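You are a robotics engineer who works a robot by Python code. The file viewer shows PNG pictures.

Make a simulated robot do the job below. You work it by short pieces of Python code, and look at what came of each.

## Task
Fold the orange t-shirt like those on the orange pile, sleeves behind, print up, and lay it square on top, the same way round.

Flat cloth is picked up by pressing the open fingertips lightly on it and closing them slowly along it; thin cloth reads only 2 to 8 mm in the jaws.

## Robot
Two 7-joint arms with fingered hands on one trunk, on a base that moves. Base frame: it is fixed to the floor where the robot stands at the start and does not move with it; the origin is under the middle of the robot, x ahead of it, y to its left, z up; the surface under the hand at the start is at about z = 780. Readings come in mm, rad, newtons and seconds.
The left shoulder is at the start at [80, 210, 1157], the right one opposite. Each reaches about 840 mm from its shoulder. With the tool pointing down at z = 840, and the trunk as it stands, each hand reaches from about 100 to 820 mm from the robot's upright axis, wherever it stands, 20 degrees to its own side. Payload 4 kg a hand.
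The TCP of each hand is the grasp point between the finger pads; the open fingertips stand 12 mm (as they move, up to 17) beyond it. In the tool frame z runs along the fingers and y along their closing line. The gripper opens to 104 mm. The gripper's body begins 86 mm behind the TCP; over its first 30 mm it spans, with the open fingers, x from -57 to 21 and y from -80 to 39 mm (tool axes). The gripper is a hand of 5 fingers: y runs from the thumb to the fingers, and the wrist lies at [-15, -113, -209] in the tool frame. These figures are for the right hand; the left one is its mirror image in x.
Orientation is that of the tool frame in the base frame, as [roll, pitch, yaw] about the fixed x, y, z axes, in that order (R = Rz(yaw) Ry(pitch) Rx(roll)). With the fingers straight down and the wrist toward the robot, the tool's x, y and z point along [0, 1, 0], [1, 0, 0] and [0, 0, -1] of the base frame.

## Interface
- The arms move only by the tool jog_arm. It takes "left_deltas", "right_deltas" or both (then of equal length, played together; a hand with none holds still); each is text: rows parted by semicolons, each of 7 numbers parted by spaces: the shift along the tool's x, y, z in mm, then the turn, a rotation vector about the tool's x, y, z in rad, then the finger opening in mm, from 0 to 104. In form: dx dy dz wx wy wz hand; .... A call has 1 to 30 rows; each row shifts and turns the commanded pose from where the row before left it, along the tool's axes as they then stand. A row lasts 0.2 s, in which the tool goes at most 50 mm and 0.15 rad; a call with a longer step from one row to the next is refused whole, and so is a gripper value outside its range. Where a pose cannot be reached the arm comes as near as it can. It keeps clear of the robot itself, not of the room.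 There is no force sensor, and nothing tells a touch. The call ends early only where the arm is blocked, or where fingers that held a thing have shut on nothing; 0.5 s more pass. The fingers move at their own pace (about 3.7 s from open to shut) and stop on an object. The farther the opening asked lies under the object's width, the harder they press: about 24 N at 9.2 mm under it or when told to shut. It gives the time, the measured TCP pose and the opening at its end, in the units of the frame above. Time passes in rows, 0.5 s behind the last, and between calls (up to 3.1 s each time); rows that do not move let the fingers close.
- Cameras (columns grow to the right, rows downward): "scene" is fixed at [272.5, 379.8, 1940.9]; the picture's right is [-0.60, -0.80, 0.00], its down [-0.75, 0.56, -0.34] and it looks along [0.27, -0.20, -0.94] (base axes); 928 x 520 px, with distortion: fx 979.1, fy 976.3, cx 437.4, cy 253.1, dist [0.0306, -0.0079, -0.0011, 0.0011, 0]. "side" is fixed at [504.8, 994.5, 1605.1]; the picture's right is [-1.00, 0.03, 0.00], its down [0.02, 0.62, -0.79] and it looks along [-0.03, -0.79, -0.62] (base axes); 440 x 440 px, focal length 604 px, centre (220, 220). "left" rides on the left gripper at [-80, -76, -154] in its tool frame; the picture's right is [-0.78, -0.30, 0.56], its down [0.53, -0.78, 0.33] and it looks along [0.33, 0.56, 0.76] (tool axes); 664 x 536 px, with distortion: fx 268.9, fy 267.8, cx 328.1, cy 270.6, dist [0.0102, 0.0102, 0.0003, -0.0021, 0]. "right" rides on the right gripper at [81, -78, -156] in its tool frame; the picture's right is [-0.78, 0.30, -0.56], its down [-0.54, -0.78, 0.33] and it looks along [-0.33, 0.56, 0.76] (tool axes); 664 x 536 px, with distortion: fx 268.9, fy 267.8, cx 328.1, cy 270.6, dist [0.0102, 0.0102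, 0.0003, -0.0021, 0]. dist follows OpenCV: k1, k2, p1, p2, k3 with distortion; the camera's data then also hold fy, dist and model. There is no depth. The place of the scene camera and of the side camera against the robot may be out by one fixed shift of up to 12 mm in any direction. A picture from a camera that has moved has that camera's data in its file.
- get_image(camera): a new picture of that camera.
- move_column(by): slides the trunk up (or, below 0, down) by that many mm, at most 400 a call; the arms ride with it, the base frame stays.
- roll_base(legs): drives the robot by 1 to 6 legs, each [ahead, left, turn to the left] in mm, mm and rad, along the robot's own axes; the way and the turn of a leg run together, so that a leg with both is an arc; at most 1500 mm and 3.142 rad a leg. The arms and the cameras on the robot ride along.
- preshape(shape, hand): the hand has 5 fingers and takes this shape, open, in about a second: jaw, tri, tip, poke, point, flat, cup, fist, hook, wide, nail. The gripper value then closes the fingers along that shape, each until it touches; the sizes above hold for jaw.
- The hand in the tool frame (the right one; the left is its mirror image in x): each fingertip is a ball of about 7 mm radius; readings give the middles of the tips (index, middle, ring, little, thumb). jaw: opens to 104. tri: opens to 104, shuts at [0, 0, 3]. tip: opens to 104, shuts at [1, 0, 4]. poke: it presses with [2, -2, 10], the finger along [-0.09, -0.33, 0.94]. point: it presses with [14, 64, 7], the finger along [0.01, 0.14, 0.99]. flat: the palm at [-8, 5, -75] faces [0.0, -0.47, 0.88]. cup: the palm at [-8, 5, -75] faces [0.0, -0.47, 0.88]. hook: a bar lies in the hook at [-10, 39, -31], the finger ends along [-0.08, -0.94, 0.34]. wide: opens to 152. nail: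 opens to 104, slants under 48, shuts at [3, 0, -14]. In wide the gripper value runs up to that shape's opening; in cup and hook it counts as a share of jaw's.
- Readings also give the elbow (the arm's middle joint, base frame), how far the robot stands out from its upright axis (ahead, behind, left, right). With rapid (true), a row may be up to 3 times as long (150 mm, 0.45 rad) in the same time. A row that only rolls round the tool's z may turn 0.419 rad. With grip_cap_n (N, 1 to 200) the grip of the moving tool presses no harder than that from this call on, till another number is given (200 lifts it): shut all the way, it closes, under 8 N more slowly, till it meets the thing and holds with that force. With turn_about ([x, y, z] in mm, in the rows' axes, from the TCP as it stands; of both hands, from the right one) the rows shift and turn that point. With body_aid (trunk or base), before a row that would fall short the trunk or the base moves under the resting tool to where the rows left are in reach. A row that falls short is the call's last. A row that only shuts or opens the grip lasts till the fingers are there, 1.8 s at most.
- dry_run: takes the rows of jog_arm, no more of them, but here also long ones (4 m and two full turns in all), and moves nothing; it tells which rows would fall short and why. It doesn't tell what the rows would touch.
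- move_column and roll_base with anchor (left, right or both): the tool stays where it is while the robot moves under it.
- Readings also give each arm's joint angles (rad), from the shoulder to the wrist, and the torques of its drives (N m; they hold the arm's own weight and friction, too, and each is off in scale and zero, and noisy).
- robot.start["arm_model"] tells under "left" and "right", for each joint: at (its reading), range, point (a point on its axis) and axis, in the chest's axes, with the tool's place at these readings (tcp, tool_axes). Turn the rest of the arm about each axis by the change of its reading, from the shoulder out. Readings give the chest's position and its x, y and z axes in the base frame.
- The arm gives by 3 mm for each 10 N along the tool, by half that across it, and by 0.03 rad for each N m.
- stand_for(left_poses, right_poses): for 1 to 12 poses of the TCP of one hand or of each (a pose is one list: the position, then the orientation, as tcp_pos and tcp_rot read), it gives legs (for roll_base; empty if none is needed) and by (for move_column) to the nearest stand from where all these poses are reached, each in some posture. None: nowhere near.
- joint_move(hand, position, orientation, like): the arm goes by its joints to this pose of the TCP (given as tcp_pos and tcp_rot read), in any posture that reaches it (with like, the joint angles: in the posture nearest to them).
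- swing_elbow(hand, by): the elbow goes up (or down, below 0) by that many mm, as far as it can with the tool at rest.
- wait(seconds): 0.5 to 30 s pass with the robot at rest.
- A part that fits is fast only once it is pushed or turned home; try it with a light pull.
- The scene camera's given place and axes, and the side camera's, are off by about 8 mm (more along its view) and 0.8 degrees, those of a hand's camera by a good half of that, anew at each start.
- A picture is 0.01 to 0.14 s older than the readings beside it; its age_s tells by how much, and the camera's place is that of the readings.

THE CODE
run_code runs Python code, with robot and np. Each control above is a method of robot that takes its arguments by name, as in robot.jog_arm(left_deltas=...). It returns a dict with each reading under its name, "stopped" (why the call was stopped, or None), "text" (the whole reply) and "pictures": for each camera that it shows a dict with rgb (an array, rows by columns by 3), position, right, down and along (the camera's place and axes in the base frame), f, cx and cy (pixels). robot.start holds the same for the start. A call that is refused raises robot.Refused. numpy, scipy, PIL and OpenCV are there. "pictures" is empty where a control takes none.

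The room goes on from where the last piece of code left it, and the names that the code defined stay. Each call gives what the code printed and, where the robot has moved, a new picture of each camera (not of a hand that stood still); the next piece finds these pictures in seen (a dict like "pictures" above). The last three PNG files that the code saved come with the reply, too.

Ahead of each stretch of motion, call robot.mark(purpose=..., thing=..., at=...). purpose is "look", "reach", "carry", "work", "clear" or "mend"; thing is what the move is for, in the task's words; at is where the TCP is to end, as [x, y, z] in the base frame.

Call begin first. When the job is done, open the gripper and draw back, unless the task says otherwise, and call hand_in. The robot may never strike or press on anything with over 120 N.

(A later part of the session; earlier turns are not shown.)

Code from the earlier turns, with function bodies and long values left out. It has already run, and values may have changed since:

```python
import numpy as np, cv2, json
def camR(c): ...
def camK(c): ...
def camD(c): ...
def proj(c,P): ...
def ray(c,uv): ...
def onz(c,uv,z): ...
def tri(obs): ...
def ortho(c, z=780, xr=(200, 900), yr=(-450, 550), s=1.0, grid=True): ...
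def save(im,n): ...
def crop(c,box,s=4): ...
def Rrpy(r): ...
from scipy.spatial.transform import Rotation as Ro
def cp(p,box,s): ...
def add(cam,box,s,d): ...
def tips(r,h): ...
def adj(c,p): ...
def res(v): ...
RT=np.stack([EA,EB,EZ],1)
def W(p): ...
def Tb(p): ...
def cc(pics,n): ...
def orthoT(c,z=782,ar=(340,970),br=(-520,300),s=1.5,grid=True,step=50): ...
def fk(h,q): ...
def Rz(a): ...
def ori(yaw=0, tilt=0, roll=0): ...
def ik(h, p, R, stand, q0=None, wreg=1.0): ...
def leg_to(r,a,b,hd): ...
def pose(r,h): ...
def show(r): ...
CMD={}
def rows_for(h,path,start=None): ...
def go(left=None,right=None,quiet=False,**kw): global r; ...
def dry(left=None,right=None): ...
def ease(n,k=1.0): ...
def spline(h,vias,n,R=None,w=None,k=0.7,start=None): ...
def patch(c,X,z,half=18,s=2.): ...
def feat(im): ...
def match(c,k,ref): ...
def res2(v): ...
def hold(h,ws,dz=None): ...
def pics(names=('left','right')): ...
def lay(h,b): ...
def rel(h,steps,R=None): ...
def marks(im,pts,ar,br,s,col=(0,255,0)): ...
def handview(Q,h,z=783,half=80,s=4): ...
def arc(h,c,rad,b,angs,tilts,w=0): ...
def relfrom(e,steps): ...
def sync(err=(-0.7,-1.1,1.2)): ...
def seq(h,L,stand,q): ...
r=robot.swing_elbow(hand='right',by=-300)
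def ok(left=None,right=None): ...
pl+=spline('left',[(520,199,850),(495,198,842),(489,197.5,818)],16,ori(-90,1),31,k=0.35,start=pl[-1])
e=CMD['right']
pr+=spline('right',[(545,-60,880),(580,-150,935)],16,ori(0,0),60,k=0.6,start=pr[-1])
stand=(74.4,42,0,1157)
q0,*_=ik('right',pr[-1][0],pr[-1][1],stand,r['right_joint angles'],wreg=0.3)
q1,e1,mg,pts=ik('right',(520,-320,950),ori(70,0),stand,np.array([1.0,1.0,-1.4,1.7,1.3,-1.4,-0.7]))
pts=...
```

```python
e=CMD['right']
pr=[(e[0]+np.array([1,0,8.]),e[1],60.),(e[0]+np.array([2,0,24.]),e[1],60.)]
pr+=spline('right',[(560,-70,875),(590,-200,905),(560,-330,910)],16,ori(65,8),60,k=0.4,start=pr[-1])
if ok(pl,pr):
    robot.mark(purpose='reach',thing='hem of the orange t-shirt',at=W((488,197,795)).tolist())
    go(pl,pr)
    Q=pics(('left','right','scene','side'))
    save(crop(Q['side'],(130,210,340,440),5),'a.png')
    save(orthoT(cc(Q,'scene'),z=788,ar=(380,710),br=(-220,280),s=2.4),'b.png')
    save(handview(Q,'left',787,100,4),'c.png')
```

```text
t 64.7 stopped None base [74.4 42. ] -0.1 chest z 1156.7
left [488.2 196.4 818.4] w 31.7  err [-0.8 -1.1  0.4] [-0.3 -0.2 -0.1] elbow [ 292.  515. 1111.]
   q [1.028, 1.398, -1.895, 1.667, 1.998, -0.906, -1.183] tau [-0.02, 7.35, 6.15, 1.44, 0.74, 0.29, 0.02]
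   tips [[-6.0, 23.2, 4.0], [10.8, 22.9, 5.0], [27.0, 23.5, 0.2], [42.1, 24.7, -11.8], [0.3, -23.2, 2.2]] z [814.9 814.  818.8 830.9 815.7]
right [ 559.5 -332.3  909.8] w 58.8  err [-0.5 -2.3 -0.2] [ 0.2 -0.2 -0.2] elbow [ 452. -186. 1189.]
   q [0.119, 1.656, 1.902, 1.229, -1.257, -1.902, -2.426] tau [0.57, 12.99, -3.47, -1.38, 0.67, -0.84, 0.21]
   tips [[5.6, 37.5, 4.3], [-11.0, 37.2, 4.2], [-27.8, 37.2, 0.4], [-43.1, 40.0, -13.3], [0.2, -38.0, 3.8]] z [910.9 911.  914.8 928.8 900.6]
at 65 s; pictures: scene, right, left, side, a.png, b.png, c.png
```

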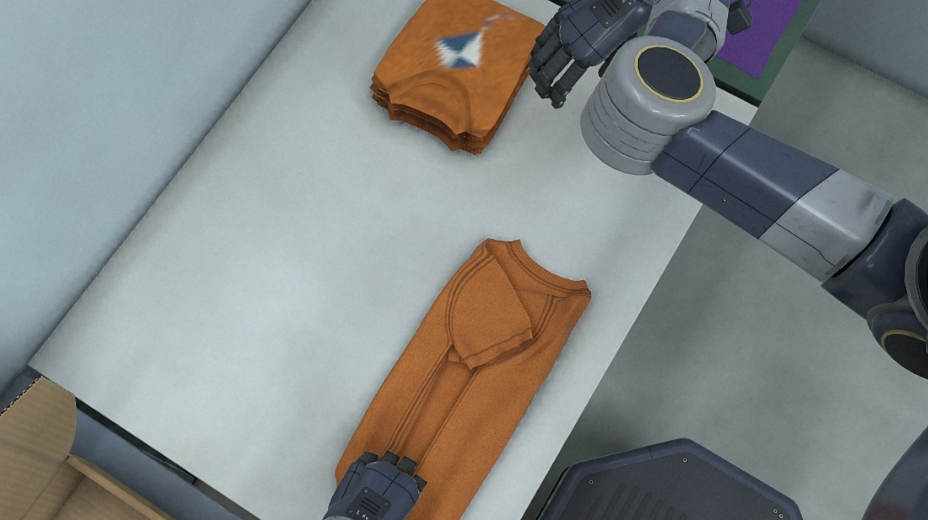

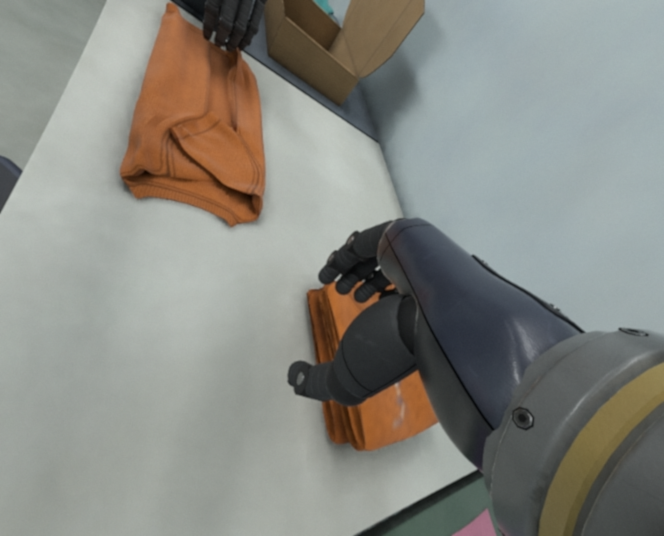

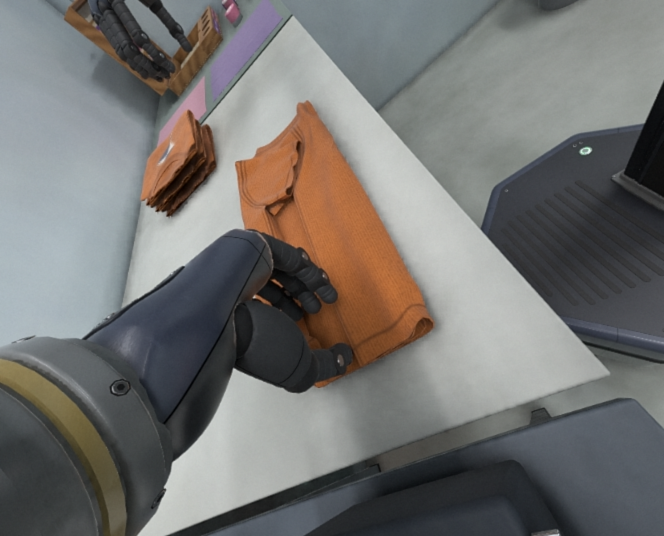

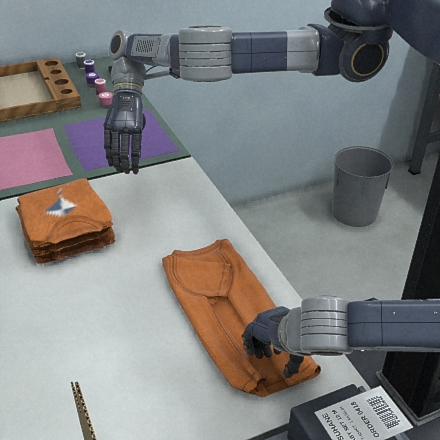

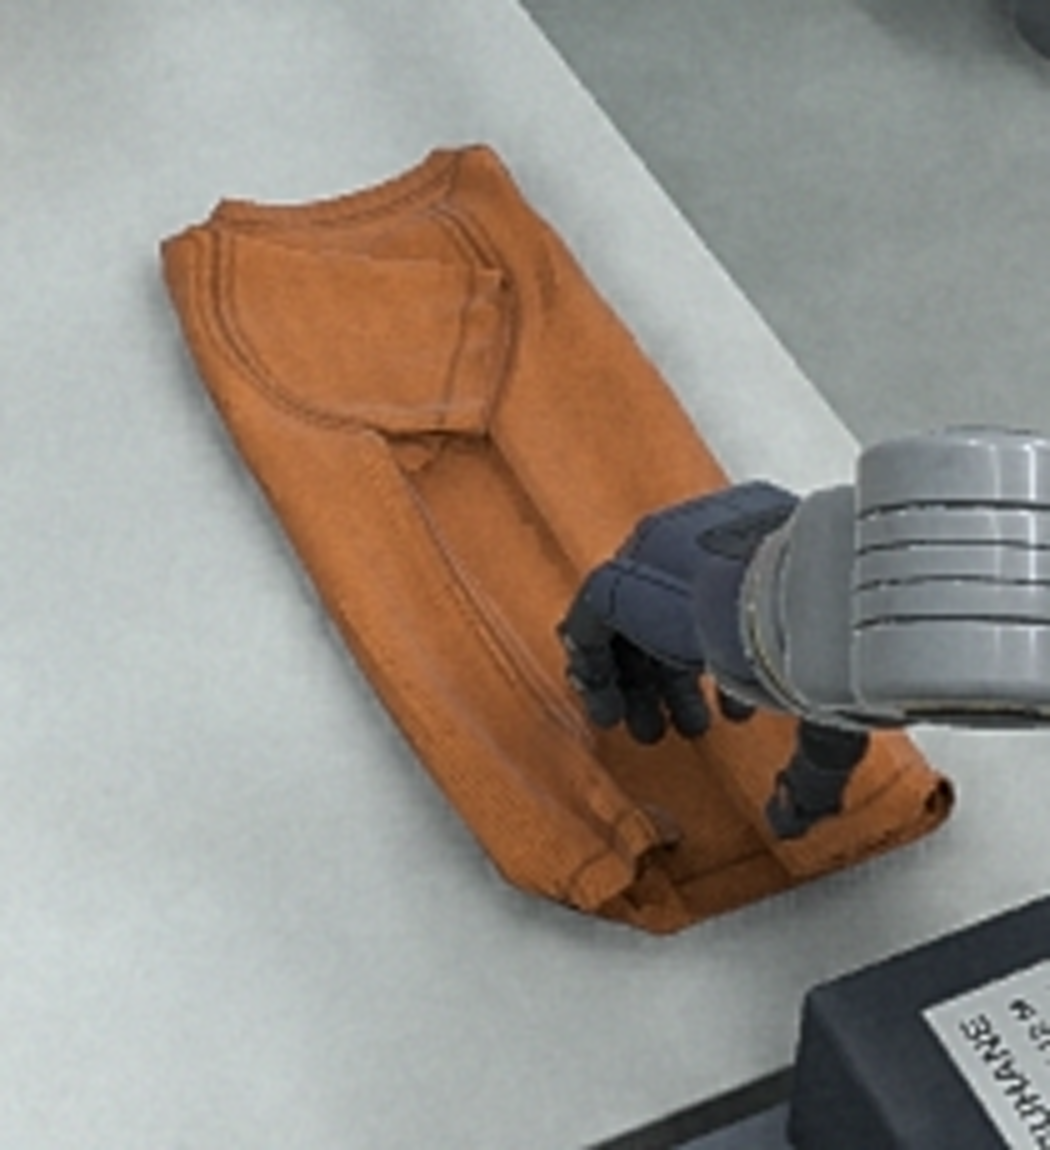

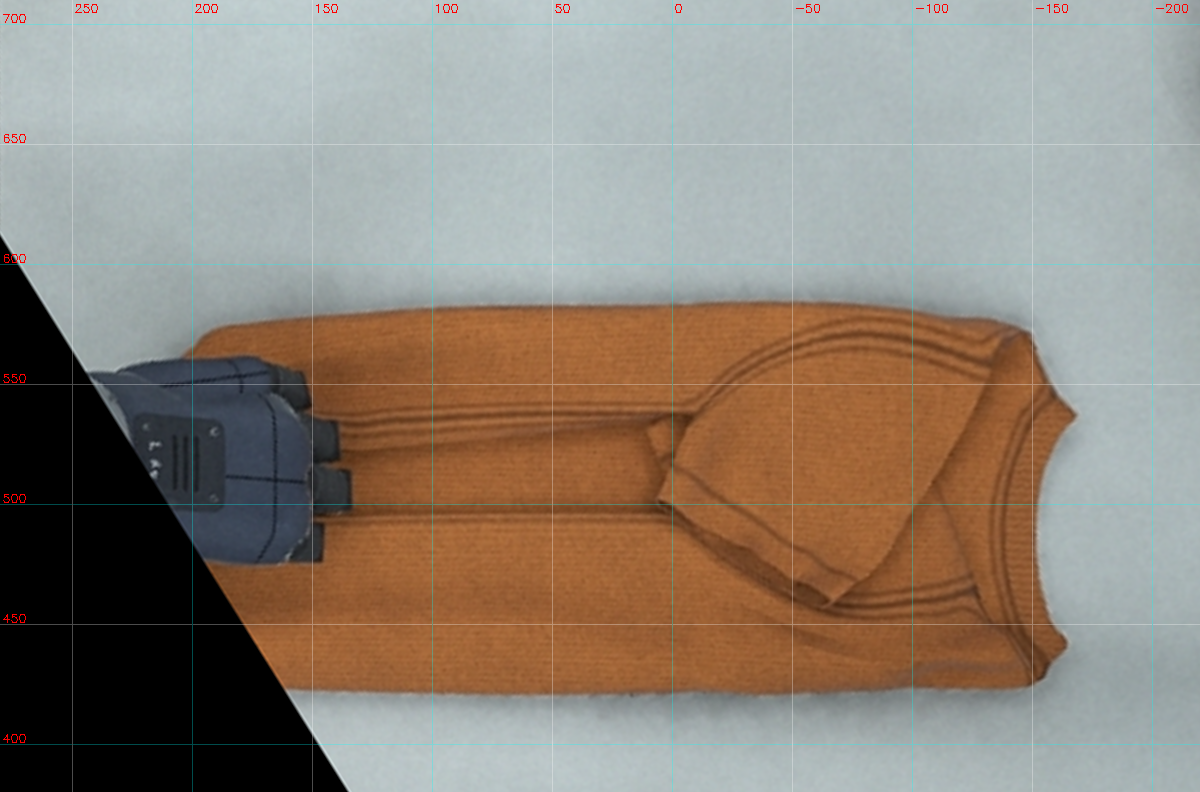

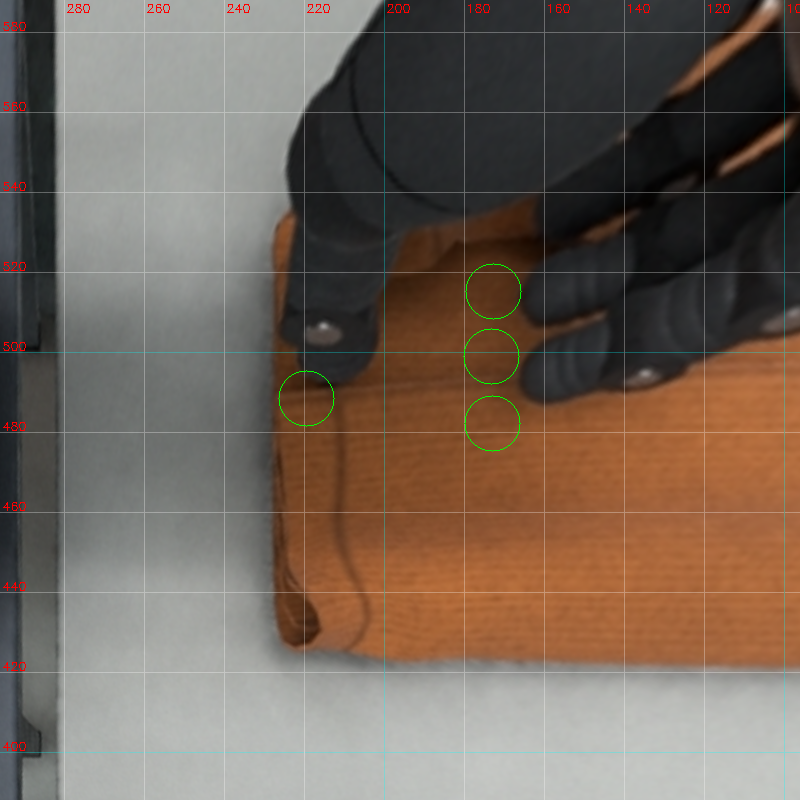

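```python
P14=dict(seen)
robot.mark(purpose='clear',thing='right elbow out of the way of the hem fold',at=r['right_tcp_pos'])
r=robot.swing_elbow(hand='right',by=-300);show(r)
```

```text
t 65.7 stopped None base [74.4 42. ] -0.1 chest z 1158.3
left [488.  196.4 818.3] w 31.7  err [-1.  -1.1  0.3] [-0.3 -0.2 -0.1] elbow [ 292.  515. 1112.]
   q [1.026, 1.395, -1.899, 1.665, 1.997, -0.902, -1.187] tau [-0.51, 7.61, 6.19, 1.16, 0.74, 0.29, 0.0]
   tips [[-6.0, 23.2, 4.0], [10.8, 22.9, 5.0], [27.0, 23.5, 0.2], [42.1, 24.7, -11.8], [0.3, -23.2, 2.2]] z [814.8 813.9 818.7 830.8 815.6]
right [ 559.7 -332.5  910.4] w 58.8  err [-0.3 -2.5  0.4] [ 0.2 -0.2 -0.2] elbow [ 455. -176. 1150.]
   q [0.089, 1.532, 1.726, 1.227, -1.059, -2.014, -2.372] tau [0.69, 13.36, -3.57, -0.64, 0.64, -0.75, 0.16]
   tips [[5.6, 37.5, 4.3], [-11.0, 37.2, 4.2], [-27.8, 37.2, 0.4], [-43.1, 40.0, -13.3], [0.2, -38.0, 3.8]] z [911.5 911.6 915.4 929.4 901.2]
at 66 s; pictures: scene, side
```

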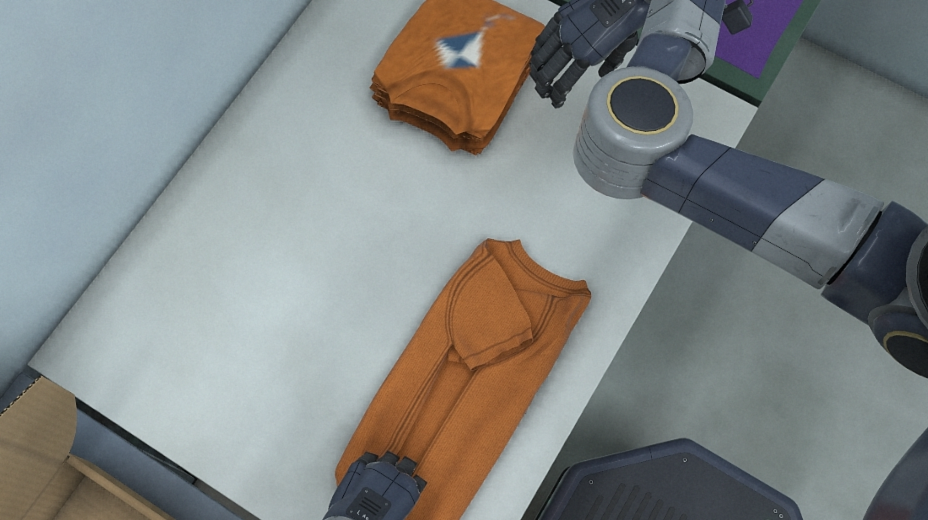

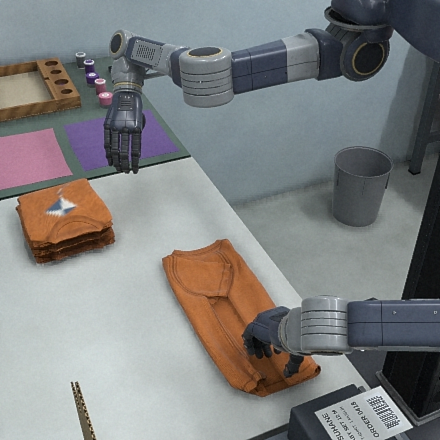

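```python
pt=np.array((500,-330,960.));Rt=ori(80,-5)
q1,e1,mg,pts=ik('right',pt,Rt,stand,np.array([1.0,1.0,-1.4,1.7,1.3,-1.4,-0.7]));print(q1.round(2),e1,mg,pts[3].round(0))
def rpy(R): return Ro.from_matrix(RT@R).as_euler('xyz').tolist()
robot.mark(purpose='mend',thing='right arm into an elbow-out posture, clear of the hem fold',at=W(pt).tolist())
try:
    r=robot.joint_move(hand='right',position=W(pt).tolist(),orientation=rpy(Rt),like=q1.tolist())
    CMD['right']=(pt,Rt,60.);show(r);print(r['text'][:200])
except robot.Refused as ex: print('refused',ex)
```

```text
[ 1.32  1.44 -1.33  1.41  1.94 -1.63 -1.26] 0.0030153500903455717 0.3749635231030699 [ 207. -462. 1111.]
t 72.0 stopped None base [74.4 42. ] -0.1 chest z 1157.1
left [488.2 195.8 818.5] w 31.7  err [-0.8 -1.7  0.5] [-0.2 -0.2 -0.1] elbow [ 293.  514. 1111.]
   q [1.026, 1.396, -1.895, 1.663, 1.998, -0.906, -1.185] tau [-0.16, 7.76, 6.13, 1.4, 0.74, 0.26, 0.02]
   tips [[-6.0, 23.2, 4.0], [10.8, 22.9, 5.0], [27.0, 23.5, 0.2], [42.1, 24.7, -11.8], [0.3, -23.2, 2.2]] z [815.  814.  818.9 831.  815.8]
right [ 499.8 -330.2  959.9] w 58.8  err [-0.2 -0.2 -0.1] [-0.2  0.1 -0.2] elbow [ 203. -463. 1123.]
   q [1.34, 1.468, -1.37, 1.428, 1.976, -1.602, -1.271] tau [0.4, 11.1, 3.65, 0.37, 0.77, 0.07, 0.23]
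   tips [[5.6, 37.5, 4.3], [-11.0, 37.2, 4.2], [-27.8, 37.2, 0.4], [-43.1, 40.0, -13.3], [0.2, -38.0, 3.8]] z [952.2 952.3 956.1 969.4 959.6]
clock: 72.0
left_tcp_pos: [381.8, 361.8, 818.5]
left_tcp_rot: [3.121, -0.004, 0.375]
left_grip_width: 31.7
left_shape: jaw
left_fingertips: [[-6.0, 23.2, 4.0], [10.8, 22.9, 5.0], [27.0, 23.5, 0.2], [4
at 72 s; pictures: scene, right, side
```

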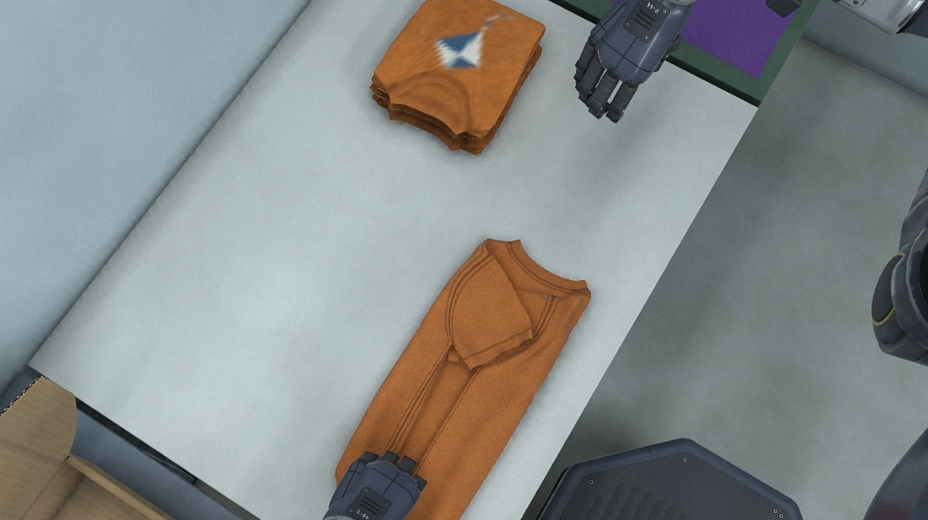

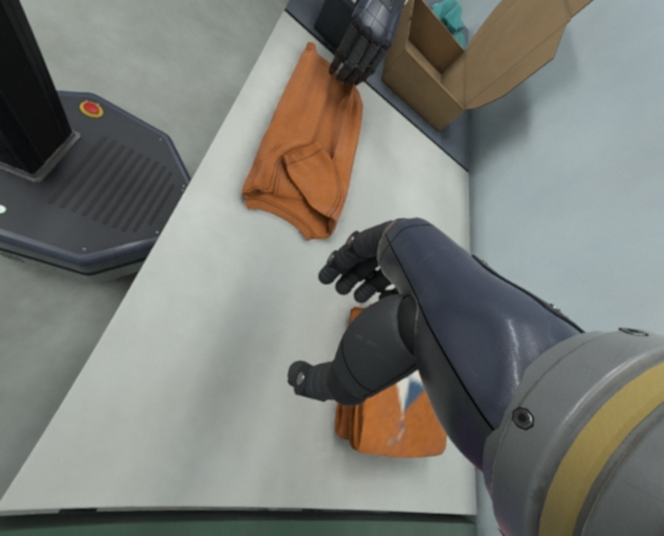

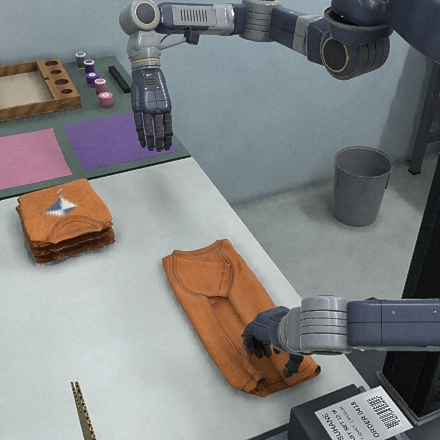

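```python
P15=dict(seen)
print(Tb(onz(cc(P15,'side'),[cp((660,933),(130,210),5),cp((795,880),(130,210),5),cp((940,830),(130,210),5)],782)))
robot.mark(purpose='reach',thing='hem of the orange t-shirt',at=W((485,198,796)).tolist())
go(spline('left',[(486,199,791.5)],4,ori(-90,2)))
```

```text
[[534.516 223.475 782.   ]
 [484.875 222.714 782.   ]
 [431.099 224.3   782.   ]]
t 73.3 stopped None base [74.4 42. ] -0.1 chest z 1157.3
left [485.7 197.6 794.8] w 32.2  err [-0.3 -1.4  3.3] [ 0.3 -0.2 -0.1] elbow [ 290.  513. 1096.]
   q [1.031, 1.342, -1.934, 1.625, 1.983, -0.883, -1.237] tau [-0.97, 6.39, 3.48, 1.14, 0.37, -0.03, -0.04]
   tips [[-6.2, 22.6, 4.2], [10.8, 22.9, 5.0], [27.0, 23.5, 0.2], [42.1, 24.7, -11.8], [1.3, -24.1, 2.6]] z [791.3 790.5 795.4 807.5 791.5]
right [ 499.6 -330.6  959.8] w 58.8  err [-0.4 -0.6 -0.2] [-0.2  0.1 -0.2] elbow [ 204. -464. 1123.]
   q [1.34, 1.468, -1.37, 1.426, 1.974, -1.6, -1.271] tau [0.09, 10.78, 3.41, -0.12, 0.8, 0.05, 0.17]
   tips [[5.6, 37.5, 4.3], [-11.0, 37.2, 4.2], [-27.8, 37.2, 0.4], [-43.1, 40.0, -13.3], [0.2, -38.0, 3.8]] z [952.1 952.2 956.  969.3 959.5]
at 73 s; pictures: scene, left, side
```

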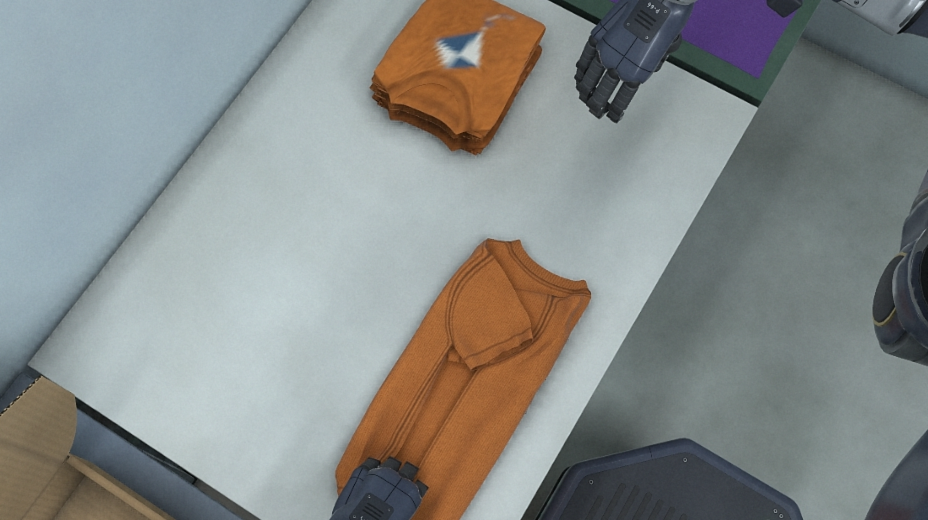

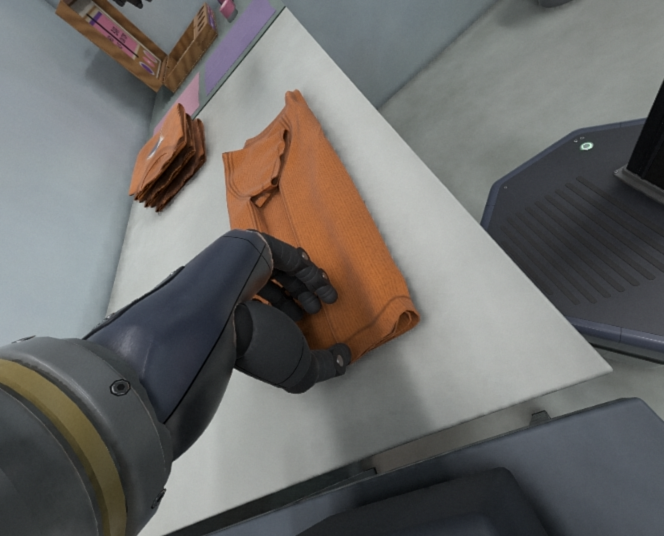

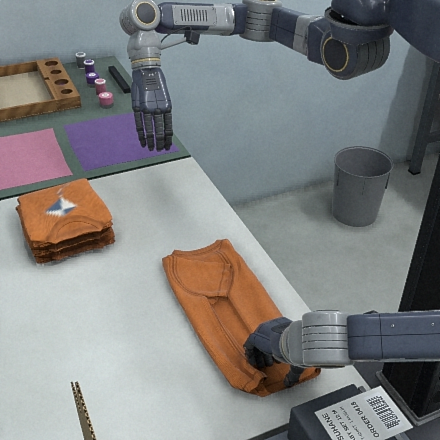

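```python
e=CMD['left']
pl=[(e[0]+np.array([0,-d,0.]),e[1],float(w)) for d,w in zip([1,3,5,7,9,10,10.5,10.5],[28,24,20,16,13,10,0,0])]
robot.mark(purpose='work',thing='pinch the hem of the orange t-shirt',at=W((486,188,794)).tolist())
go(pl)
Q=pics(('left','right','side'))
save(crop(Q['left'],(230,200,450,420),5),'a.png')
```

```text
t 75.9 stopped None base [74.4 42. ] -0.1 chest z 1157.2
left [485.8 187.1 794. ] w 6.7  err [-0.2 -1.4  2.5] [-0.3 -0.3 -0. ] elbow [ 294.  509. 1093.]
   q [1.012, 1.33, -1.934, 1.632, 1.97, -0.866, -1.215] tau [-0.77, 7.07, 4.43, 1.08, 0.3, 0.21, -0.07]
   tips [[-6.4, 10.9, 3.5], [10.7, 7.0, 1.9], [26.8, 6.0, 0.6], [43.3, 9.0, -12.3], [-1.6, -2.1, -0.1]] z [790.9 792.4 793.8 806.9 794. ]
right [ 499.9 -330.   960.2] w 58.8  err [-0.1 -0.   0.2] [-0.2  0.1 -0.2] elbow [ 204. -464. 1123.]
   q [1.339, 1.468, -1.37, 1.426, 1.976, -1.602, -1.269] tau [0.53, 11.3, 3.61, 0.16, 0.79, 0.01, 0.18]
   tips [[5.6, 37.5, 4.3], [-11.0, 37.2, 4.2], [-27.8, 37.2, 0.4], [-43.1, 40.0, -13.3], [0.2, -38.0, 3.8]] z [952.5 952.6 956.4 969.7 959.9]
at 76 s; pictures: scene, left, side, a.png
```

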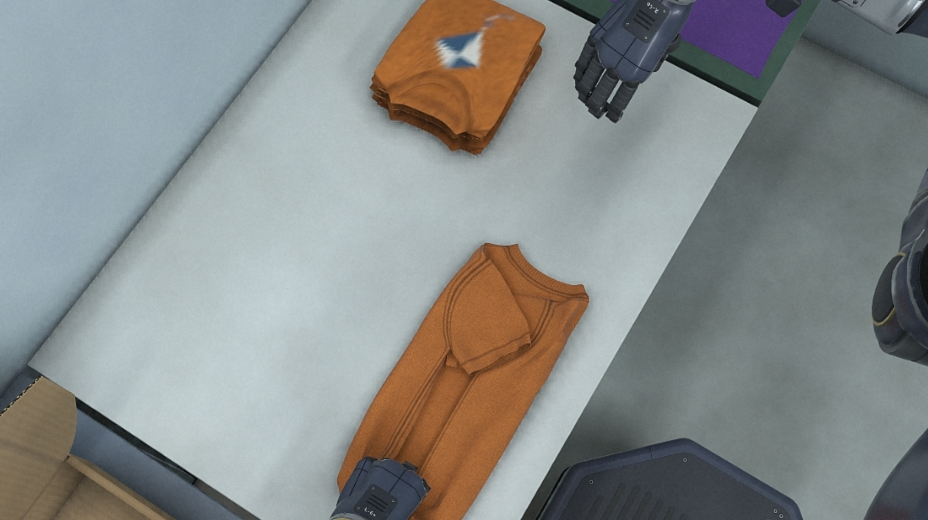

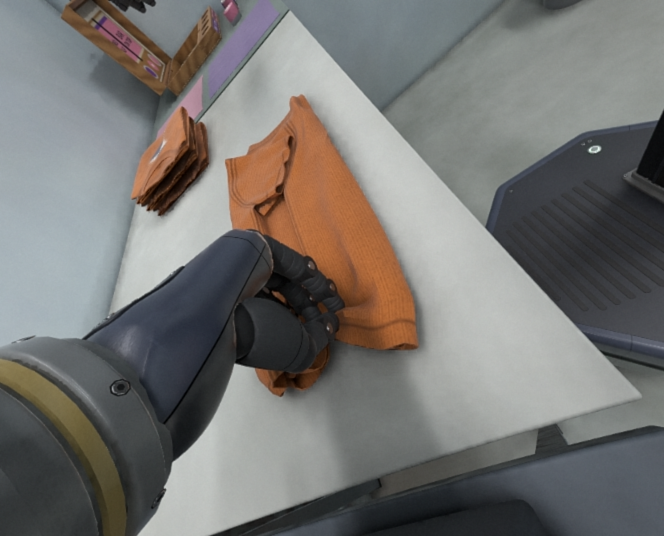

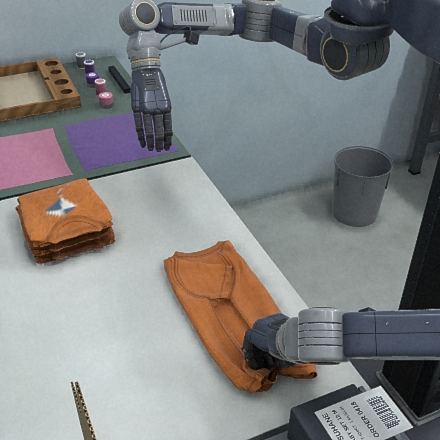

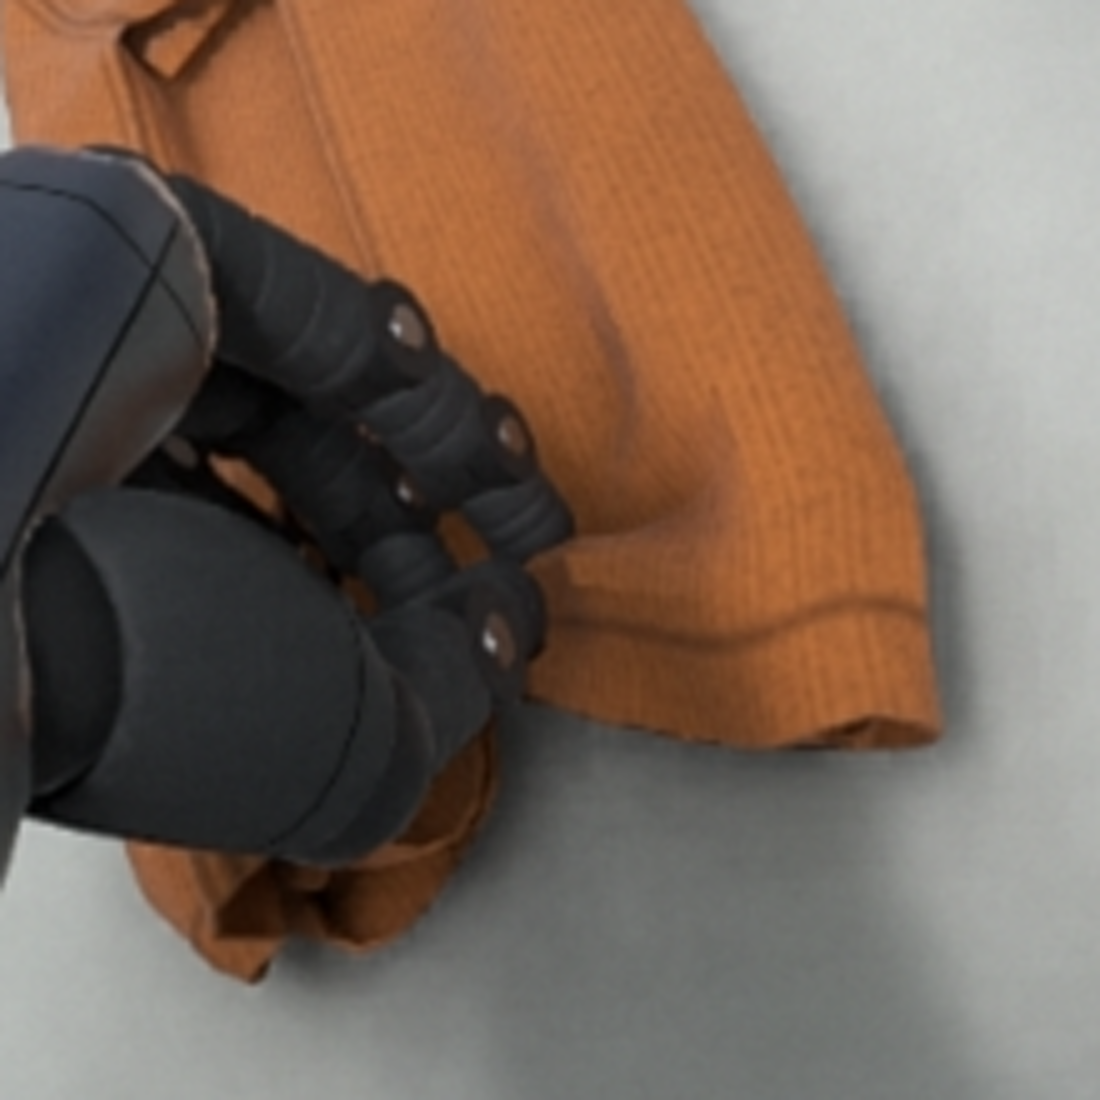

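```python
n=14;u=ease(n,0.55);ang=np.radians(3+u*107)
pl=[(np.array([486,38+150*np.cos(t),786+146*np.sin(t)]),ori(-90,2-14*uu),0.) for t,uu in zip(ang,u)]
tail=[(np.array([486,b,z]),ori(-90,t),0.) for b,z,t in[(-45,905,-18),(-75,875,-24),(-98,840,-28),(-110,812,-30)]]
if ok(pl+tail):
    robot.mark(purpose='work',thing='fold the orange t-shirt in half, hem to collar',at=W((486,-110,812)).tolist())
    go(pl)
    Q=pics(('left','right','scene','side'))
    save(crop(Q['side'],(130,150,340,400),4),'a.png')
    save(crop(Q['right'],(200,40,420,270),4),'b.png')
```

```text
t 80.1 stopped None base [74.4 42. ] -0.1 chest z 1157.2
left [484.8 -14.7 923.7] w 2.9  err [-1.2 -1.4  0.5] [-0.1 -0.4 -0.2] elbow [ 433.  339. 1229.]
   q [0.239, 1.796, -1.815, 1.583, 1.941, -0.909, -0.349] tau [0.21, 9.03, 6.85, -0.64, 0.25, 0.51, -0.03]
   tips [[-8.5, 10.3, 4.8], [11.3, 5.9, 2.1], [26.8, 2.5, -0.1], [42.1, 4.5, -12.8], [1.4, 3.1, -2.1]] z [916.8 920.5 923.5 935.6 925.1]
right [ 500.2 -330.6  959.9] w 58.8  err [ 0.2 -0.6 -0.1] [-0.2  0.1 -0.2] elbow [ 204. -464. 1123.]
   q [1.34, 1.47, -1.368, 1.429, 1.976, -1.6, -1.269] tau [0.47, 11.11, 3.55, 0.33, 0.8, 0.05, 0.23]
   tips [[5.6, 37.5, 4.3], [-11.0, 37.2, 4.2], [-27.8, 37.2, 0.4], [-43.1, 40.0, -13.3], [0.2, -38.0, 3.8]] z [952.2 952.3 956.1 969.4 959.6]
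at 80 s; pictures: scene, left, side, a.png, b.png
```

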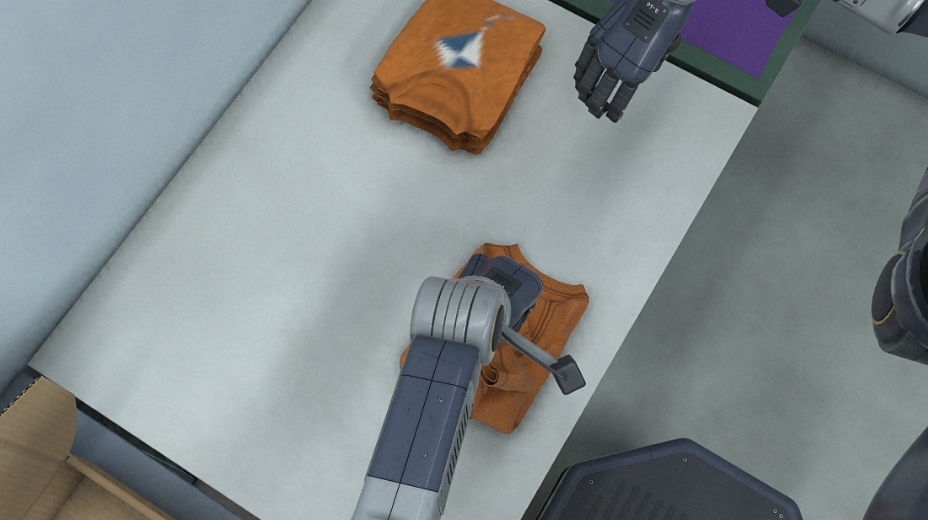

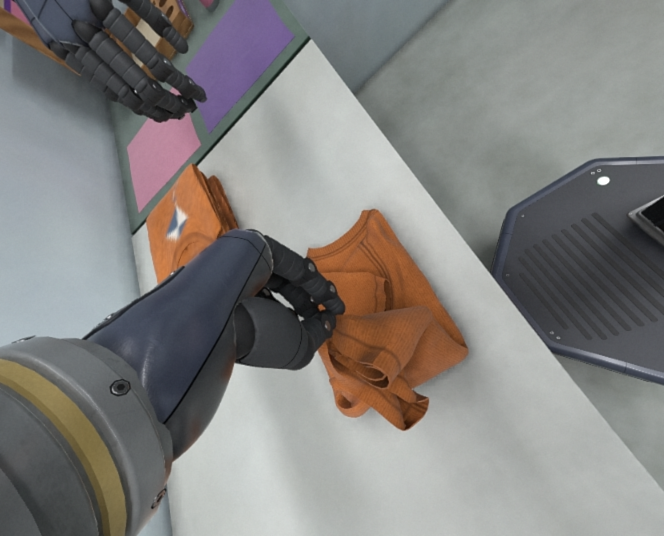

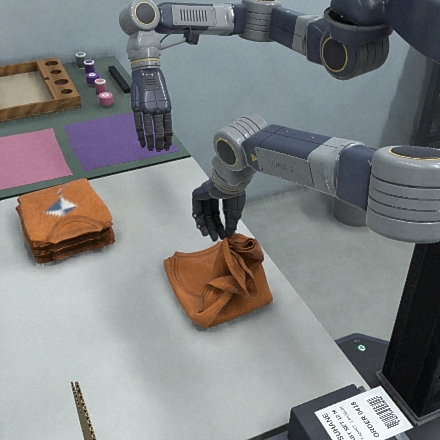

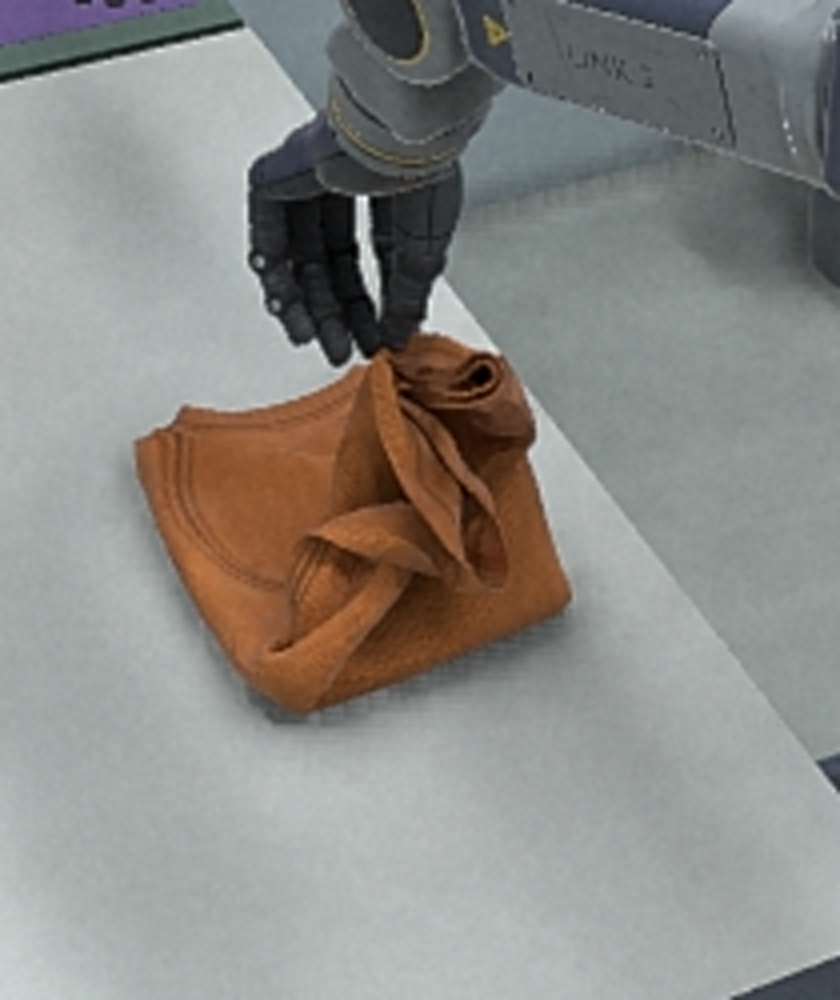

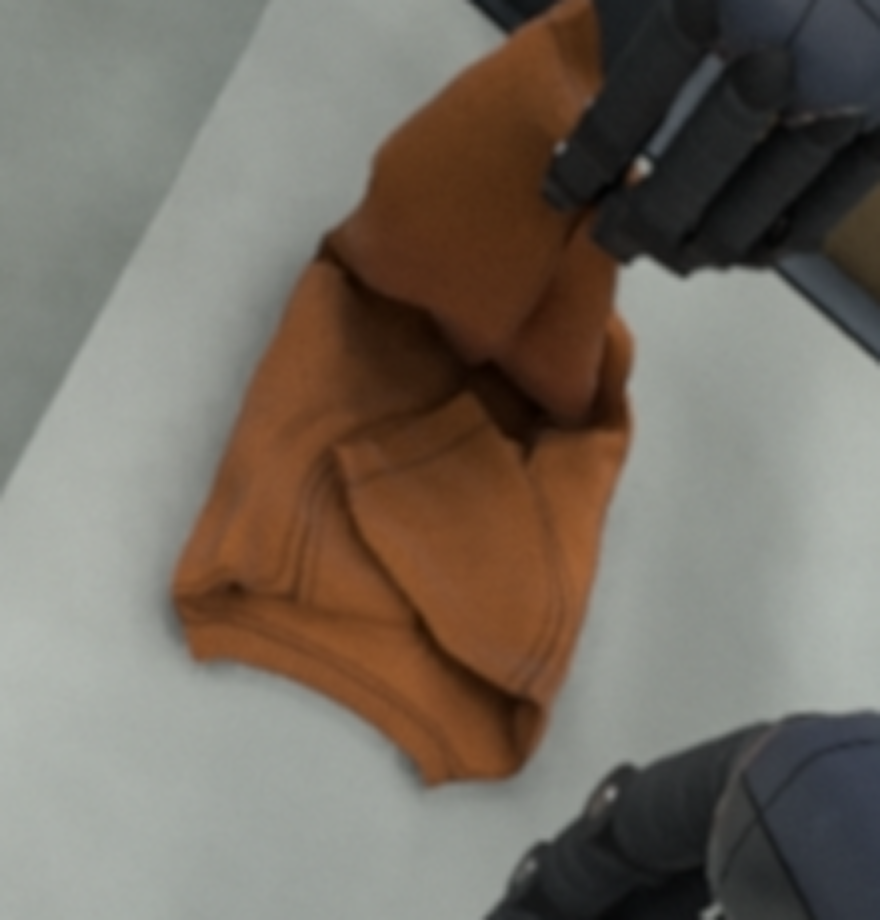

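```python
P16=dict(seen);P16['right']=Q['right']
save(crop(P16['side'],(170,215,290,340),9),'a.png')
save(crop(P16['left'],(290,270,490,450),6),'b.png')
save(crop(P16['scene'],(380,230,610,450),5),'c.png')
```

```text
at 80 s; pictures: a.png, b.png, c.png
```

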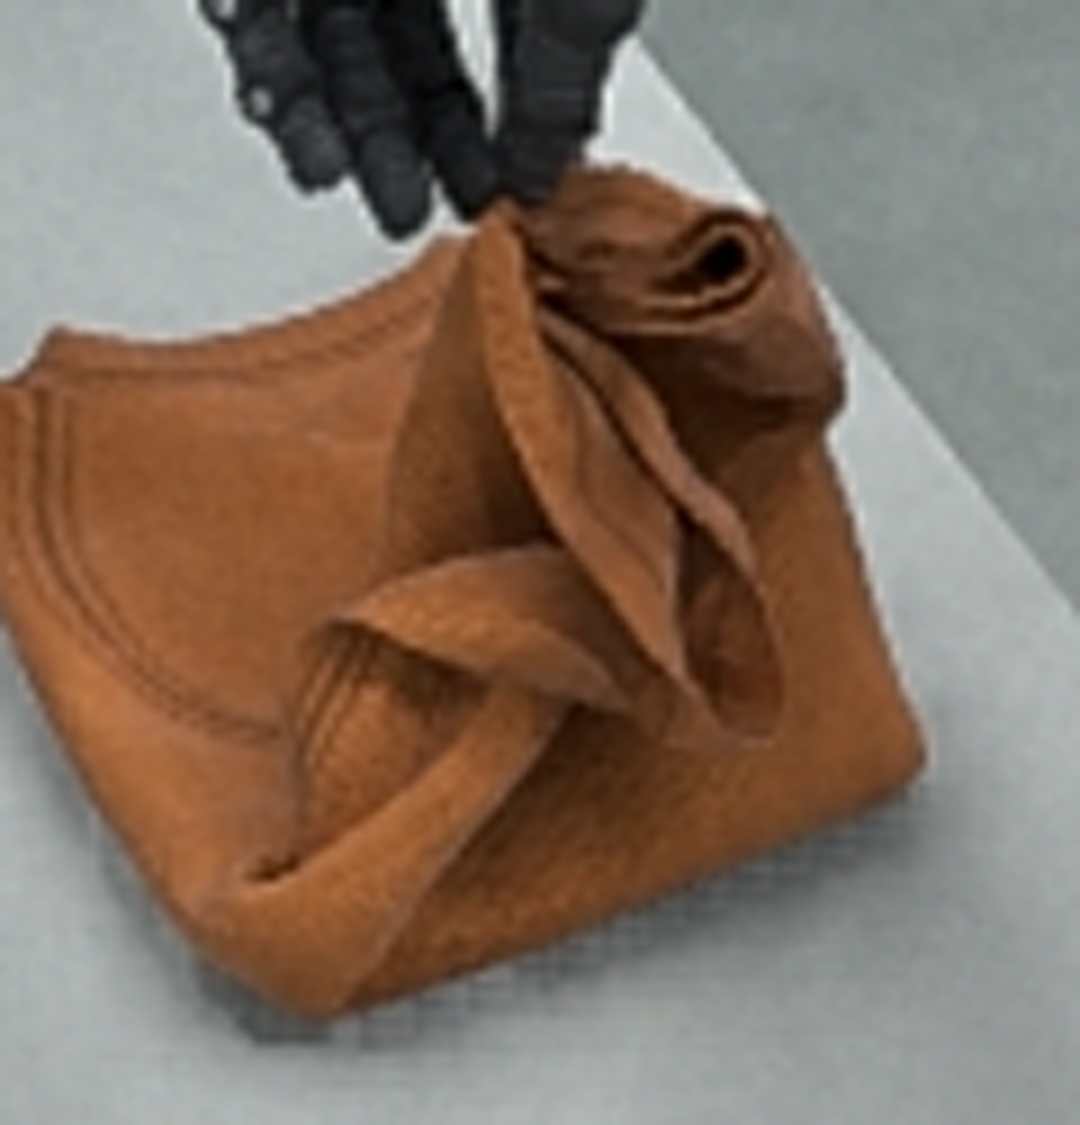

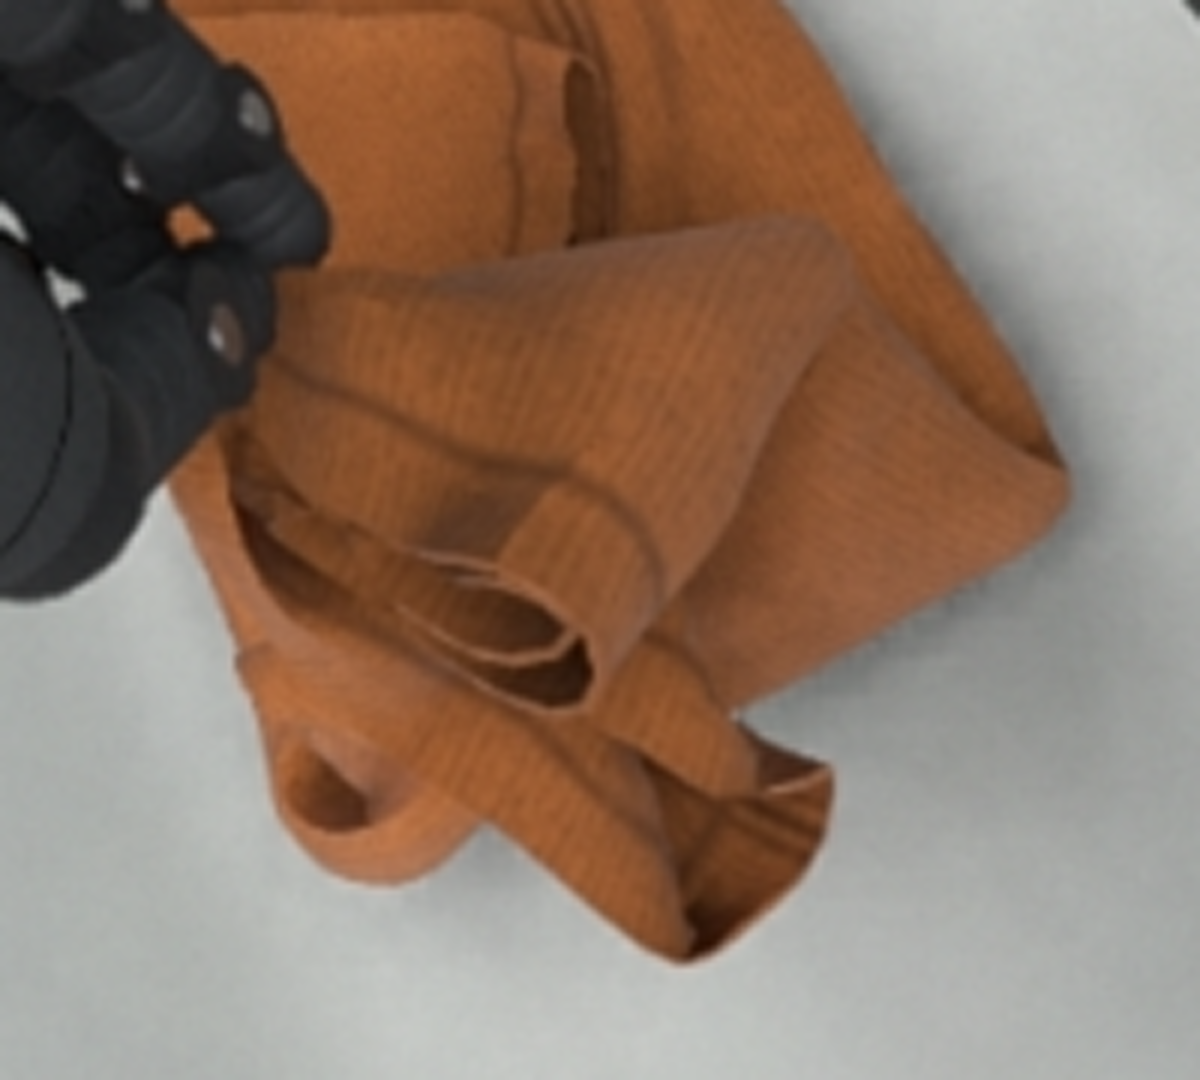

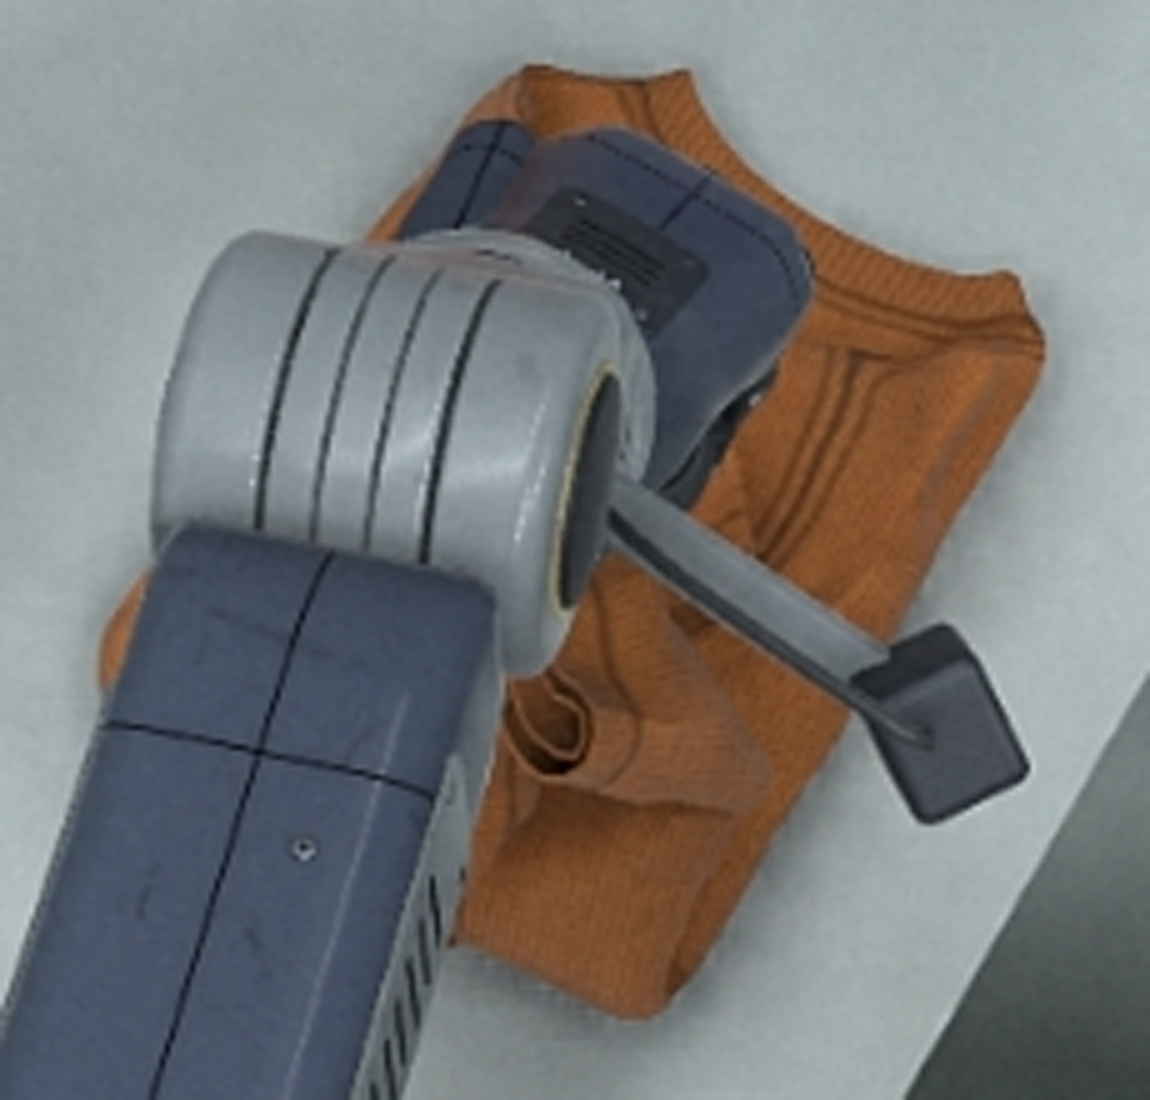

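```python
sd=lambda p:('side',cp(p,(170,215),9));lf=lambda p:('left',cp(p,(290,270),6));sc=lambda p:('scene',cp(p,(380,230),5))
def T3(PP,**k):
    for nm,o in k.items():
        p,e=tri([(cc(PP,c),uv) for c,uv in o]);print(nm,Tb(p).round(0),e)
T3(P16,nearloop=[sd((725,262)),lf((560,665)),sc((555,735))],nearkink=[sd((842,400)),lf((840,250)),sc((770,785))],foldnear=[sd((925,770)),lf((1070,480)),sc((650,1015))],
 foldfar=[sd((320,1015)),lf((380,880))],ring1=[sd((745,745)),lf((690,962))],ring1b=[sd((700,700)),lf((690,955))],ring2=[sd((750,560)),lf((830,770))],ring2b=[sd((782,680)),lf((830,770))],ring3=[sd((680,510)),lf((640,760))],bulge=[sd((335,620)),lf((240,660))])
# epipolar lines of left-picture points in the side picture
im=crop(P16['side'],(170,215,290,340),9).copy();L_=cc(P16,'left');D_=cc(P16,'side')
for p,col in[((690,962),(0,255,0)),((830,770),(0,255,255)),((750,795),(255,255,0)),((240,660),(255,0,255)),((320,640),(255,255,255))]:
    zs=np.arange(790,930,10);X=np.array([onz(L_,lf(p)[1],z)[0] for z in zs]);uv=(proj(D_,X)-np.array([170,215])+.5)*9
    for z,q in zip(zs,uv):
        q=tuple(int(x) for x in q);cv2.circle(im,q,3,col,-1)
        if z%20==0: cv2.putText(im,str(z),q,cv2.FONT_HERSHEY_SIMPLEX,0.45,col,1)
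save(im,'a.png')
```

```text
nearloop [466.  33. 930.] [2.5, 4.7, 2.3]
nearkink [426.   4. 859.] [1.2, 2.3, 3.2]
foldnear [423.  47. 791.] [0.1, 0.9, 0.8]
foldfar [567.  62. 796.] [1.8, 1.8]
ring1 [489.  82. 858.] [4.5, 4.5]
ring1b [491.  77. 864.] [0.9, 0.9]
ring2 [465.  58. 872.] [7.2, 7.2]
ring2b [467.  65. 849.] [1.2, 1.2]
ring3 [480.  50. 884.] [3.9, 3.9]
bulge [544.  18. 854.] [0.3, 0.3]
at 80 s; pictures: a.png
```

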